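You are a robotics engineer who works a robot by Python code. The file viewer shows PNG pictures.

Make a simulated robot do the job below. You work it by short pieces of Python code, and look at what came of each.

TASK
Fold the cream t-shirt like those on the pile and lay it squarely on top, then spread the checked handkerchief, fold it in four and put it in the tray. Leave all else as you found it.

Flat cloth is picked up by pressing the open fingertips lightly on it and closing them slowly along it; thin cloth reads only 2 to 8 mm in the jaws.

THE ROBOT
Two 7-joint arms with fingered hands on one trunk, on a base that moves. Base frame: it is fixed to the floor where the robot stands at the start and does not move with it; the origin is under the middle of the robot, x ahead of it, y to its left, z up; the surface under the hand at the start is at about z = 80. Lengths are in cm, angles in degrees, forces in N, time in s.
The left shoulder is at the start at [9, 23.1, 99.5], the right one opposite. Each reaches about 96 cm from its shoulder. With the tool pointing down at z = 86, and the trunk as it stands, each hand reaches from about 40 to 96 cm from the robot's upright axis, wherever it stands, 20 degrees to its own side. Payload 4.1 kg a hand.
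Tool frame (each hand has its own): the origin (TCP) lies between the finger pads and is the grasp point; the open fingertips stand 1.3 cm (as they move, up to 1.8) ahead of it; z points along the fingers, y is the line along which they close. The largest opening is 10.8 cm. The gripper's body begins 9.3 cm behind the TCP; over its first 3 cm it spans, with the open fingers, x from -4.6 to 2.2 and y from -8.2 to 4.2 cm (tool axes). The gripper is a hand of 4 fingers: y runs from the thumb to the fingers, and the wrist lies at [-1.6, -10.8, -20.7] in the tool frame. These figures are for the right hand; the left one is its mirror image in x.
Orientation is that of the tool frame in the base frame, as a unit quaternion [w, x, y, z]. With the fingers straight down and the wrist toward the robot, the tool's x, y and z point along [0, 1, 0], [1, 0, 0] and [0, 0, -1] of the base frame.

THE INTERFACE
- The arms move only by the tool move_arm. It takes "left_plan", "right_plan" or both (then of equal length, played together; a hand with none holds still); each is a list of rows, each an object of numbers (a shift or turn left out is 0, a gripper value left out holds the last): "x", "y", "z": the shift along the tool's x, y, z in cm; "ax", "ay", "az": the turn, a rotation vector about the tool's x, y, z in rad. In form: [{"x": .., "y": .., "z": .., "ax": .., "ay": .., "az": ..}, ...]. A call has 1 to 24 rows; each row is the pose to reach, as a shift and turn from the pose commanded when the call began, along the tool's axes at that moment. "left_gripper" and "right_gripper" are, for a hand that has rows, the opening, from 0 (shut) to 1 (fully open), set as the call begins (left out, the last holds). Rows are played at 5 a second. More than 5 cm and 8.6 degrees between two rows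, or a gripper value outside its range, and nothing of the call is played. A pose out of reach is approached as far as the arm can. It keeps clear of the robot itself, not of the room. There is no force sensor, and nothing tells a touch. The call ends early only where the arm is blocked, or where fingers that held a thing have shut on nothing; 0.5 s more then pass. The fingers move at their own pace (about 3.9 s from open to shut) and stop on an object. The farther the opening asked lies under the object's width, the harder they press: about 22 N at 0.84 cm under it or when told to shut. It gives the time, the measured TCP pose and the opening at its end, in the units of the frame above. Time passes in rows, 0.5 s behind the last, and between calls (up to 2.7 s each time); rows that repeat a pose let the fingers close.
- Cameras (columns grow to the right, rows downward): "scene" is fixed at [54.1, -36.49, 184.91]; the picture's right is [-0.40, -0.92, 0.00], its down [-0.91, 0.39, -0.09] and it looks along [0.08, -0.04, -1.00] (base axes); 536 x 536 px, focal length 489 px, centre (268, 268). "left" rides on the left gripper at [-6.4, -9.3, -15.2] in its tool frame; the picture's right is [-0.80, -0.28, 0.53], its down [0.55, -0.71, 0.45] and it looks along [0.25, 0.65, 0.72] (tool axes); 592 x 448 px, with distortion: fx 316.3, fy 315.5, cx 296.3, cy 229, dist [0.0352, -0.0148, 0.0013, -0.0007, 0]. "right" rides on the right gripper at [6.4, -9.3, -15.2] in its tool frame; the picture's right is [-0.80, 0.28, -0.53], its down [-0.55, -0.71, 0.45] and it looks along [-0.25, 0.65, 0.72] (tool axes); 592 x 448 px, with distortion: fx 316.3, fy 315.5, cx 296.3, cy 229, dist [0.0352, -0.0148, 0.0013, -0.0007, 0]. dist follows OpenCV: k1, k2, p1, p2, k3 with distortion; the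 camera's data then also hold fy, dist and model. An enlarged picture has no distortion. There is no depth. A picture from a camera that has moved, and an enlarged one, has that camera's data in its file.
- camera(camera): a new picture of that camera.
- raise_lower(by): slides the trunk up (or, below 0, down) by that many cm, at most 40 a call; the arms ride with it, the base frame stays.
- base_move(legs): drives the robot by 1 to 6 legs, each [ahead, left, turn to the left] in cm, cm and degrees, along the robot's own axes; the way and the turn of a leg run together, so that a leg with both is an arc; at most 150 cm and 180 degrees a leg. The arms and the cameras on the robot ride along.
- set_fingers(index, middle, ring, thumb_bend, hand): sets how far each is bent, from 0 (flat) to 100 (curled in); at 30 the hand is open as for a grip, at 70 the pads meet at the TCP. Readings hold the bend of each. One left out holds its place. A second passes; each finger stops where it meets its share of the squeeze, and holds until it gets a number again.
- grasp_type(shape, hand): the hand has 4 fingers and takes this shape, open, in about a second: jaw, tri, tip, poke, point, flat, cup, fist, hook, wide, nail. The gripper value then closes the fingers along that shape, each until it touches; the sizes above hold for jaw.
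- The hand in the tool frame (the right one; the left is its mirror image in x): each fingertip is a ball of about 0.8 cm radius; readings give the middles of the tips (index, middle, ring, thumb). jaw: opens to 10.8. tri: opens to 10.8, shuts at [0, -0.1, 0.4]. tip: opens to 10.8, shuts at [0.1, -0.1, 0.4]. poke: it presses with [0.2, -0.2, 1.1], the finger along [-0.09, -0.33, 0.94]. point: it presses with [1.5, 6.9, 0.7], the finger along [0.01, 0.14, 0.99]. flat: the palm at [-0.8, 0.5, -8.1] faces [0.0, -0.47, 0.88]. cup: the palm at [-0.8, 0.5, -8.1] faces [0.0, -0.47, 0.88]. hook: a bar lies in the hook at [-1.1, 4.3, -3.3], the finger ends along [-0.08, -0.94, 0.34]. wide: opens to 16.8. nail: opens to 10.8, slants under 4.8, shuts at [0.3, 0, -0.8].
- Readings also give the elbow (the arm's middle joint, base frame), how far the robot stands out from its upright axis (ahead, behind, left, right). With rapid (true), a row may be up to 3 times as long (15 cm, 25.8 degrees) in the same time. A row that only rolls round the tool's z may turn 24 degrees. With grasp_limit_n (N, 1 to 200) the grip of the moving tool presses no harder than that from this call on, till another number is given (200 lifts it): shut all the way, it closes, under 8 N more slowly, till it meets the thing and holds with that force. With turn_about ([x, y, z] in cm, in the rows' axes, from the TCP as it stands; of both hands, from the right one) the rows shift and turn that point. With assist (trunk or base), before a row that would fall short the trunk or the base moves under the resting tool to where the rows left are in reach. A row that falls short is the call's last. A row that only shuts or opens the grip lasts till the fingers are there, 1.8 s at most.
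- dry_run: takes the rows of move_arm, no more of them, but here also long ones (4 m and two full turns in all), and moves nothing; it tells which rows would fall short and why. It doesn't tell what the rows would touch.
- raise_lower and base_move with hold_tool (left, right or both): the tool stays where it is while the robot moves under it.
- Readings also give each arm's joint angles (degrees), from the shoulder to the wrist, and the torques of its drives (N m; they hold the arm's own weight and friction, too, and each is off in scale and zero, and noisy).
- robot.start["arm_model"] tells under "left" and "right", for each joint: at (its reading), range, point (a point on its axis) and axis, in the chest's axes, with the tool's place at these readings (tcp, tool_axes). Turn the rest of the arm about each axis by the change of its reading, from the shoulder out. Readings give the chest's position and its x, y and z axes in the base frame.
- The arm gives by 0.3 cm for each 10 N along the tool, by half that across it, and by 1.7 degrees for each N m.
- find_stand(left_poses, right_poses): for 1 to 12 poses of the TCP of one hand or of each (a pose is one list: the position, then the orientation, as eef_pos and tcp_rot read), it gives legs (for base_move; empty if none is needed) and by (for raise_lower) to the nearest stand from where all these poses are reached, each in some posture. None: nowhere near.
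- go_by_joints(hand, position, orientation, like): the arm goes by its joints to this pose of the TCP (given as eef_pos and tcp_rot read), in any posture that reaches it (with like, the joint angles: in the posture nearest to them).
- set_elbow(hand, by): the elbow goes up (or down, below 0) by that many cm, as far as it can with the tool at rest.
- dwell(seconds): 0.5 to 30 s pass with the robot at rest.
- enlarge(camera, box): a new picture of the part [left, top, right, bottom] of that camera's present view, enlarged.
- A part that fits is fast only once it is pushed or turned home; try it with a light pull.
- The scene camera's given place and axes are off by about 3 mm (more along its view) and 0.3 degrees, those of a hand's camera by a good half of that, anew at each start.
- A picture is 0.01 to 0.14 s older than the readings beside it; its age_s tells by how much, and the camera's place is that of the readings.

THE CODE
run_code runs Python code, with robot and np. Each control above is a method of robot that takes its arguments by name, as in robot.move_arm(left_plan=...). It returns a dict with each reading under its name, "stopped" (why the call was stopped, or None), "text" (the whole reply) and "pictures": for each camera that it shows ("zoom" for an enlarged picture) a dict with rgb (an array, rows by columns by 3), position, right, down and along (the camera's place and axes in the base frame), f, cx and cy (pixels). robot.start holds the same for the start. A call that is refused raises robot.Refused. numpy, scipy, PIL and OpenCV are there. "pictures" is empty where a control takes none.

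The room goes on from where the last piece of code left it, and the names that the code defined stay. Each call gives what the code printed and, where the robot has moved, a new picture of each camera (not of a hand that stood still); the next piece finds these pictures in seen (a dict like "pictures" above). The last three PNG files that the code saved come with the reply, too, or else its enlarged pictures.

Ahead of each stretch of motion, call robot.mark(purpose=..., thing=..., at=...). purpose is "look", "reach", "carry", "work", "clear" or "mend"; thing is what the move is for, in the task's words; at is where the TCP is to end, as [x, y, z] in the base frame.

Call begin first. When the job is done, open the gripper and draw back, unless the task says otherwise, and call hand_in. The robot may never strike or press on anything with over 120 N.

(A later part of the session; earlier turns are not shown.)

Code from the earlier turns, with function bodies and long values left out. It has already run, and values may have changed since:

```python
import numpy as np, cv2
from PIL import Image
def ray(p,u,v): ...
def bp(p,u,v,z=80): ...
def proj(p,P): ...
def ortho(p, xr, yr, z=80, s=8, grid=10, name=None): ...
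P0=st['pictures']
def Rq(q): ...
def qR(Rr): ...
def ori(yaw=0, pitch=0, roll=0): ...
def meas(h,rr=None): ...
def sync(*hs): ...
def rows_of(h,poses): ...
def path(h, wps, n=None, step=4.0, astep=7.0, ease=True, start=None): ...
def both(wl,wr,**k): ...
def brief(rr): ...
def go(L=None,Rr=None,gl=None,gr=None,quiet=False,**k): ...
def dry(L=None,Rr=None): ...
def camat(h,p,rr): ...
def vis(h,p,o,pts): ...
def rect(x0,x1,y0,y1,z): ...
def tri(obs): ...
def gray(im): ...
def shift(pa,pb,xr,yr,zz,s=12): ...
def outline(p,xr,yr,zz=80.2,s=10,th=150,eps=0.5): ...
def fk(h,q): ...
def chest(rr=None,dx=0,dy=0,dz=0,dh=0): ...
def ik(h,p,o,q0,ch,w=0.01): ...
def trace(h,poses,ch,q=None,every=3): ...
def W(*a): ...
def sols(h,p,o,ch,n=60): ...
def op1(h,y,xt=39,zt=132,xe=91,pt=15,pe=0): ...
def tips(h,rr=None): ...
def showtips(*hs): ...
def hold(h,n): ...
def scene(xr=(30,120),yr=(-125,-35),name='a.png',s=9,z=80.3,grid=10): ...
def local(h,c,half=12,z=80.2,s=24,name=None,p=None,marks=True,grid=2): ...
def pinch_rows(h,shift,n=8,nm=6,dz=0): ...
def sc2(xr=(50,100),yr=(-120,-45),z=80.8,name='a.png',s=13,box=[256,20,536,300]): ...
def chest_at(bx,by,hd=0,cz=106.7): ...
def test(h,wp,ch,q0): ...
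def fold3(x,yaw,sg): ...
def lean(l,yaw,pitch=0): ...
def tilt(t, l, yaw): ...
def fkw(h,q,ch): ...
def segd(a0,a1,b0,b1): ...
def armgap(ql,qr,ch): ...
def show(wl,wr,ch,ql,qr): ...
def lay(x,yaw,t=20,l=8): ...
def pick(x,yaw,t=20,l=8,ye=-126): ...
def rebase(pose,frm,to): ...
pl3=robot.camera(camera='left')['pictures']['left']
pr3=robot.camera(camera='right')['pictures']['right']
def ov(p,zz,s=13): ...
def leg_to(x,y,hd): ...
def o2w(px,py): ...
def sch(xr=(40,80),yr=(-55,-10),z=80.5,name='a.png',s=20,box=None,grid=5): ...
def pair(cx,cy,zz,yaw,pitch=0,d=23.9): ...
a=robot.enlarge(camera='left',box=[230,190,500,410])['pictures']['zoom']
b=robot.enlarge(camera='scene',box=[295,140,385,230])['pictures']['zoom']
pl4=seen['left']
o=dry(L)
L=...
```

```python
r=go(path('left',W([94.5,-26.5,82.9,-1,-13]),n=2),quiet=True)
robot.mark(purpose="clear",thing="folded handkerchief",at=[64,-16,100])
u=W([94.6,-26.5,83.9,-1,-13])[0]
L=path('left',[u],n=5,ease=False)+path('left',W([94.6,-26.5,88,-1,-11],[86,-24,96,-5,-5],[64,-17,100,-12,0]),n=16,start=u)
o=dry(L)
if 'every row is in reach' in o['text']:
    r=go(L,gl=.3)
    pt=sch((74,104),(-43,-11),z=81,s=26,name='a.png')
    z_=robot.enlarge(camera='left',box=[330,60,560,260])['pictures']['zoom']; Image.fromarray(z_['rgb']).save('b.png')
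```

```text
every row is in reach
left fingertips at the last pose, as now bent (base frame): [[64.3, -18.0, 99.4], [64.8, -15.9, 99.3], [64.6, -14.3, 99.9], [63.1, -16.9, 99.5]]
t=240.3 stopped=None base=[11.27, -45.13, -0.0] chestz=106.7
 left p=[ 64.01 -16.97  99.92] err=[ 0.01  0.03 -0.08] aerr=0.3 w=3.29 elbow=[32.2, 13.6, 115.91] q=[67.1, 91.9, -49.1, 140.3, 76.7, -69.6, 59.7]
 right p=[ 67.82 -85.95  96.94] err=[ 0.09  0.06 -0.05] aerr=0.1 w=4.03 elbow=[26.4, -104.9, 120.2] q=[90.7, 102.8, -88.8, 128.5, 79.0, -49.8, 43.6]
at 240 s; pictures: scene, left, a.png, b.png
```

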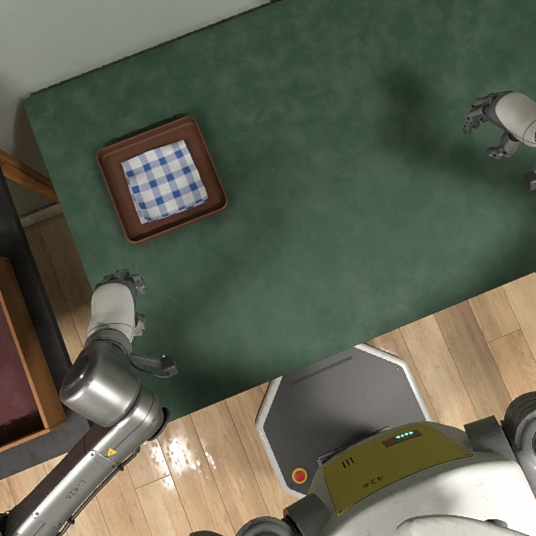

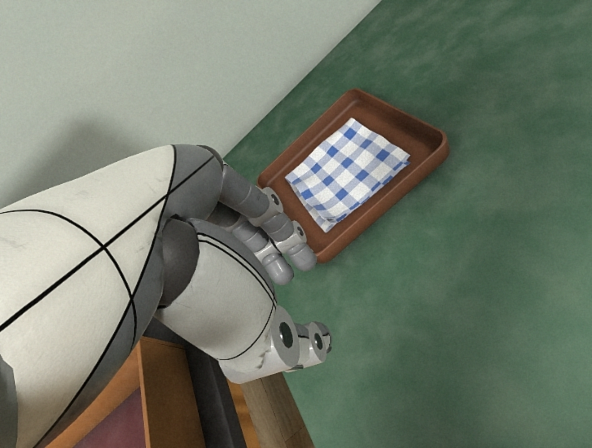

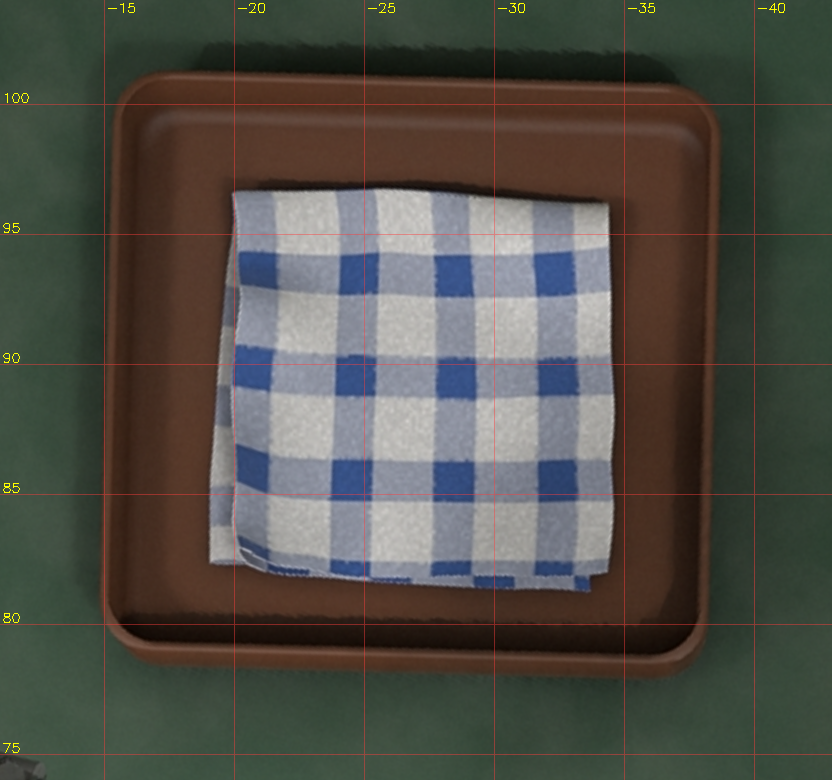

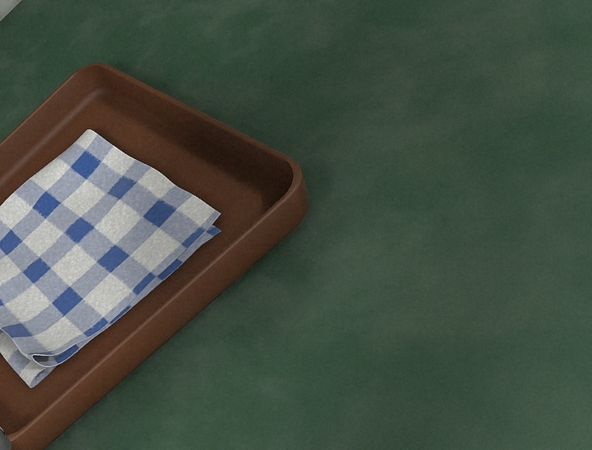

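```python
import os,glob
fs=sorted(glob.glob('*.png')); print(len(fs),fs[-45:])
now=robot.camera(camera='scene')['pictures']['scene']
print('tray shift',shift(P0['scene'],now,(74,82),(-42,-12),82.6),shift(P0['scene'],now,(97.5,103),(-42,-12),82.6))
Image.fromarray(cv2.resize(pl4['rgb'][0:125,150:310],None,fx=6,fy=6,interpolation=cv2.INTER_CUBIC)).save('a.png')
z_=robot.enlarge(camera='right',box=[480,370,592,448])['pictures']['zoom']; Image.fromarray(z_['rgb']).save('b.png')
```

```text
4 ['a.png', 'b.png', 'c.png', 's.png']
tray shift (-0.42, 0.08, 0.93) (-0.42, -0.08, 0.99)
at 240 s; pictures: a.png, b.png
```

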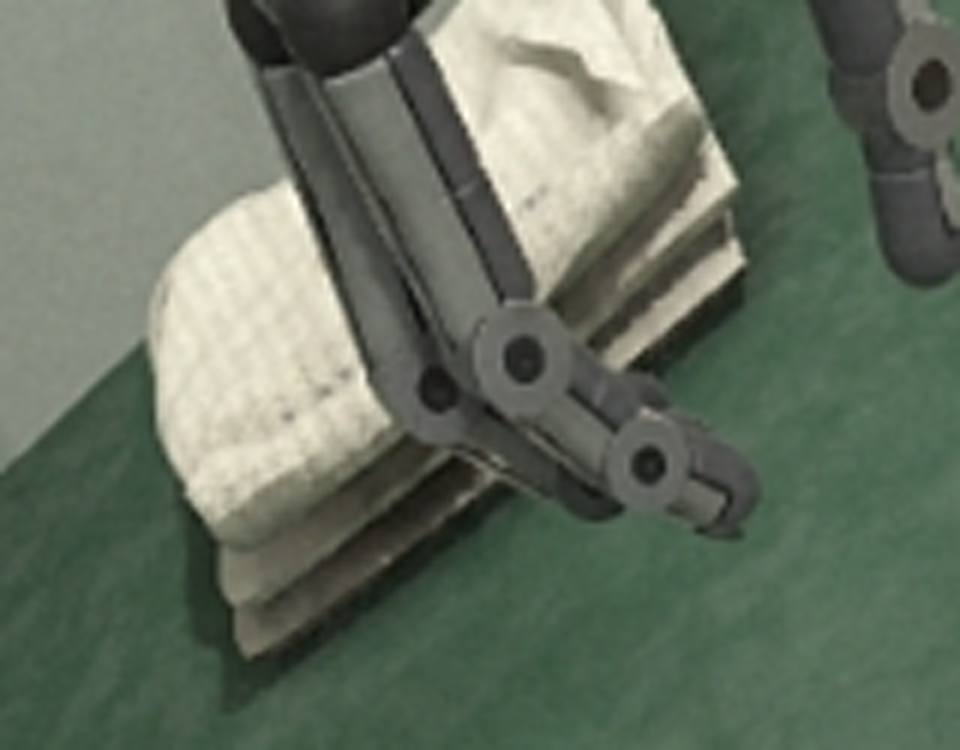

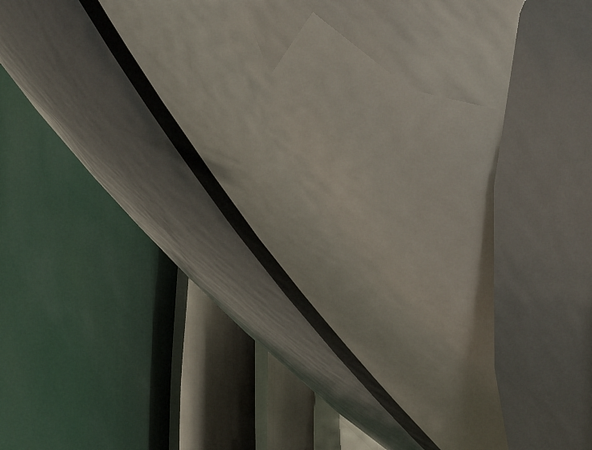

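```python
for px in ((160,275),(200,225),(240,200),(290,183),(195,495),(225,545),(225,605),(248,658)):
    u,v=150+px[0]/6,px[1]/6; d=ray(pl4,u,v); o=pl4['position']
    print(px,[(o+d*(yy-o[1])/d[1]).round(1).tolist() for yy in (-133,-150,-157,-163)])
for zz in (85.5,86,86.5,87,87.5): print(zz,shift(pl3,pr3,(85,96),(-159,-150),zz))
Image.fromarray(np.hstack([ortho(pl3,(58,100),(-172,-125),z=86.5,s=13,grid=5),ortho(pr3,(58,100),(-172,-125),z=86.5,s=13,grid=5)])).save('a.png')
```

```text
(160, 275) [[85.8, -133.0, 93.7], [89.5, -150.0, 89.8], [91.0, -157.0, 88.2], [92.3, -163.0, 86.9]]
(200, 225) [[83.4, -133.0, 94.0], [86.6, -150.0, 90.1], [88.0, -157.0, 88.6], [89.1, -163.0, 87.2]]
(240, 200) [[81.7, -133.0, 93.7], [84.6, -150.0, 89.8], [85.7, -157.0, 88.2], [86.7, -163.0, 86.8]]
(290, 183) [[79.9, -133.0, 93.0], [82.4, -150.0, 88.9], [83.4, -157.0, 87.3], [84.3, -163.0, 85.8]]
(195, 495) [[90.9, -133.0, 87.5], [95.7, -150.0, 82.4], [97.6, -157.0, 80.3], [99.3, -163.0, 78.5]]
(225, 545) [[91.5, -133.0, 85.4], [96.4, -150.0, 79.9], [98.4, -157.0, 77.6], [100.1, -163.0, 75.6]]
(225, 605) [[93.4, -133.0, 83.7], [98.7, -150.0, 77.8], [100.8, -157.0, 75.4], [102.7, -163.0, 73.3]]
(248, 658) [[94.4, -133.0, 81.5], [99.9, -150.0, 75.2], [102.1, -157.0, 72.5], [104.1, -163.0, 70.3]]
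85.5 (-1.5, -0.42, 0.87)
86 (-1.25, 0.08, 0.86)
86.5 (-0.75, 0.58, 0.87)
87 (-0.33, 1.25, 0.89)
87.5 (0.17, 1.5, 0.91)
at 240 s; pictures: a.png
```

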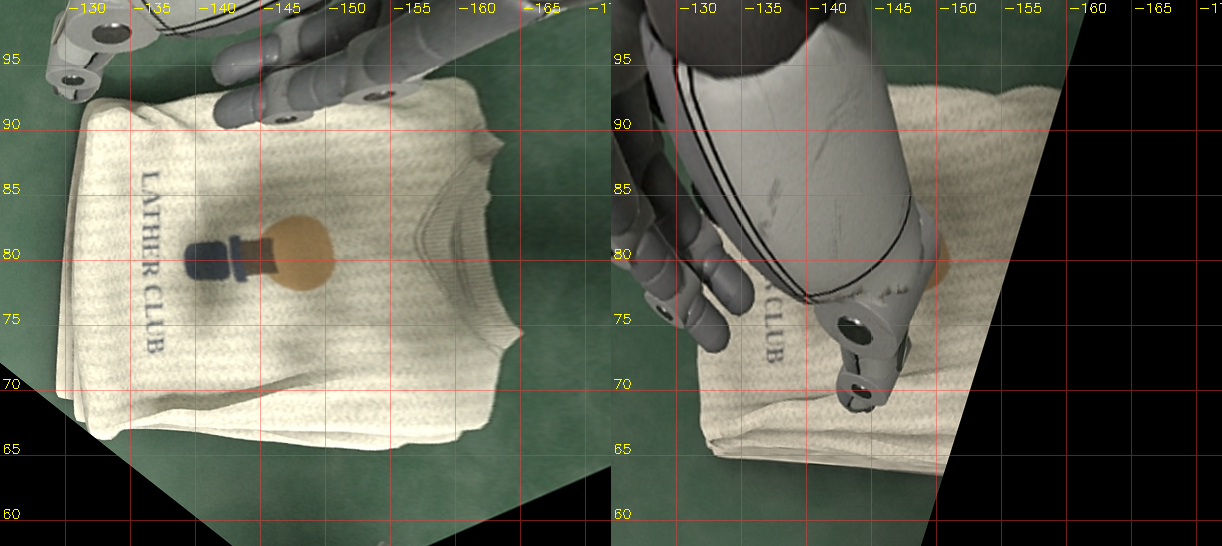

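```python
def hp_(p,zz,xr,yr,s=8):
    g=gray(ortho(p,xr,yr,z=zz,s=s,grid=0)); return cv2.GaussianBlur(g,(0,0),1.0)-cv2.GaussianBlur(g,(0,0),5)
xr,yr=(64,96),(-166,-130); zs=np.arange(83.5,91.01,.125); sc=[]
for zz in zs:
    a=hp_(pl3,zz,xr,yr); b=hp_(pr3,zz,xr,yr); best=None
    for dx in(-1,0,1):
        for dy in(-1,0,1):
            bb=np.roll(b,(dx,dy),(0,1)); f=lambda m: cv2.GaussianBlur(m,(0,0),9)
            n=f(a*bb)/np.sqrt(f(a*a)*f(bb*bb)+1e-3); best=n if best is None else np.maximum(best,n)
    sc.append(best)
sc=np.array(sc); zi=zs[sc.argmax(0)]; cf=sc.max(0)
print('     '+' '.join('%9d'%y for y in range(-134,-164,-3)))
for x in range(92,66,-2):
    print(x,' '.join('%5.1f/%.1f'%(zi[(96-x)*8,(-130-y)*8],cf[(96-x)*8,(-130-y)*8]) for y in range(-134,-164,-3)))
```

```text
-134      -137      -140      -143      -146      -149      -152      -155      -158      -161
92  89.0/0.7  89.0/0.8  89.2/0.3  86.0/0.3  88.8/0.3  88.4/0.7  87.6/0.6  90.5/0.3  86.6/0.2  88.8/0.3
90  89.0/0.6  89.0/0.8  89.1/0.4  86.0/0.1  88.9/0.3  88.4/0.7  87.8/0.7  87.8/0.4  84.1/0.2  89.5/0.2
88  89.4/0.2  89.0/0.4  89.4/0.2  83.5/0.4  89.0/0.1  88.4/0.4  86.4/0.5  89.2/0.3  88.9/0.2  90.9/0.1
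86  85.4/0.1  84.6/0.1  89.8/0.1  83.5/0.3  91.0/0.1  86.5/0.4  86.1/0.7  91.0/0.3  91.0/0.5  90.9/0.2
84  84.5/0.1  90.9/0.1  90.8/0.1  83.5/0.1  85.0/0.2  88.9/0.3  86.1/0.7  87.5/0.3  91.0/0.3  90.9/0.2
82  91.0/0.1  90.6/0.2  88.1/0.1  87.9/0.2  85.4/0.3  88.9/0.5  85.9/0.8  89.9/0.5  86.9/0.3  91.0/0.1
80  88.6/0.1  85.1/0.3  86.6/0.0  90.6/0.1  90.0/0.3  86.4/0.4  86.0/0.7  90.2/0.3  87.0/0.1  91.0/0.1
78  85.0/0.2  85.4/0.4  86.9/0.1  83.8/0.2  89.9/0.1  86.5/0.4  86.1/0.7  86.1/0.3  90.1/0.0  89.2/0.0
76  89.4/0.1  85.4/0.8  85.4/0.3  83.8/0.2  88.0/0.2  89.8/0.2  86.2/0.4  91.0/0.2  86.1/0.0  89.4/0.0
74  89.5/0.2  85.4/0.9  85.4/0.6  90.8/0.2  85.9/0.2  86.6/0.2  86.5/0.3  89.8/0.1  86.8/0.0  84.9/0.0
72  85.2/0.4  85.6/0.8  87.1/0.4  90.9/0.2  86.8/0.1  87.1/0.4  86.9/0.2  89.5/0.1  88.5/0.0  84.9/0.0
70  86.5/0.5  87.0/0.7  87.2/0.6  86.6/0.3  85.6/0.2  87.2/0.6  86.9/0.2  83.5/-0.0  84.0/0.0  86.4/0.0
68  86.6/0.6  87.0/0.7  87.2/0.7  83.5/0.5  85.2/0.3  88.2/0.3  84.0/0.2  86.4/0.0  83.8/0.1  91.0/0.0
at 240 s; pictures: none, as the robot has not moved
```

```python
robot.mark(purpose="clear",thing="table",at=[63,-17,106])
L,Rr=both(W([63,-17,106,-15]),W([62,-86,104,10]),n=12); o=dry(L,Rr)
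if 'every row is in reach' in o['text']: r=go(L,Rr,gl=1,gr=1)
```

```text
every row is in reach
left fingertips at the last pose, as now bent (base frame): [[65.1, -18.5, 105.5], [65.6, -16.6, 105.5], [66.1, -14.9, 105.9], [60.7, -16.1, 105.6]]
right fingertips at the last pose, as now bent (base frame): [[64.6, -84.6, 103.6], [65.0, -86.5, 103.6], [65.4, -88.2, 104.0], [59.2, -86.7, 103.7]]
t=243.6 stopped=None base=[11.26, -45.13, -0.0] chestz=106.7
 left p=[ 62.98 -16.95 105.91] err=[-0.02  0.05 -0.09] aerr=0.3 w=10.58 elbow=[31.8, 13.3, 118.0] q=[73.8, 93.0, -44.4, 137.3, 88.6, -74.0, 53.0]
 right p=[ 62.04 -85.91 104.  ] err=[0.04 0.09 0.  ] aerr=0.3 w=10.77 elbow=[21.0, -105.2, 120.9] q=[97.2, 110.8, -81.3, 133.6, 91.6, -59.4, 38.6]
at 244 s; pictures: scene, right, left
```

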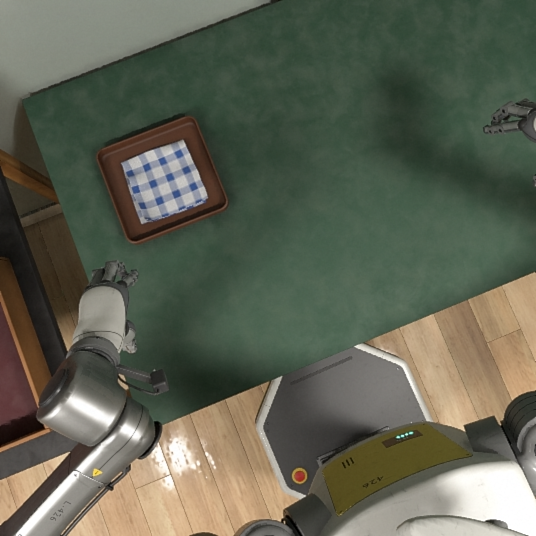

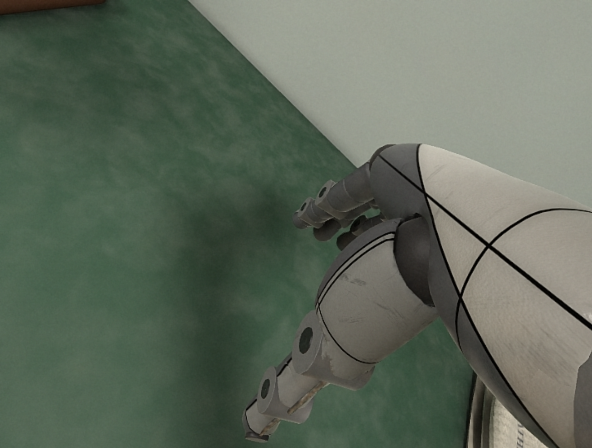

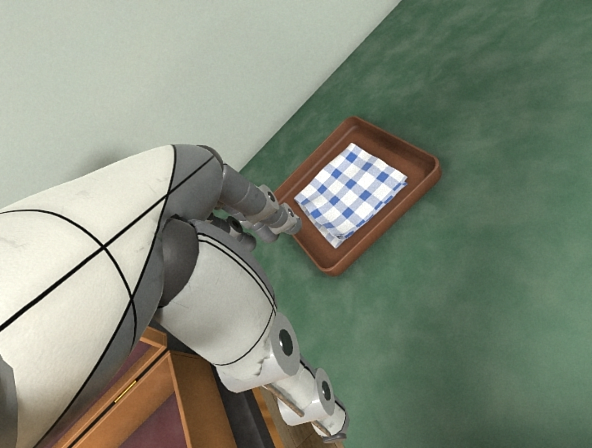

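Request:
hand_in()

```text
Handed in.
```

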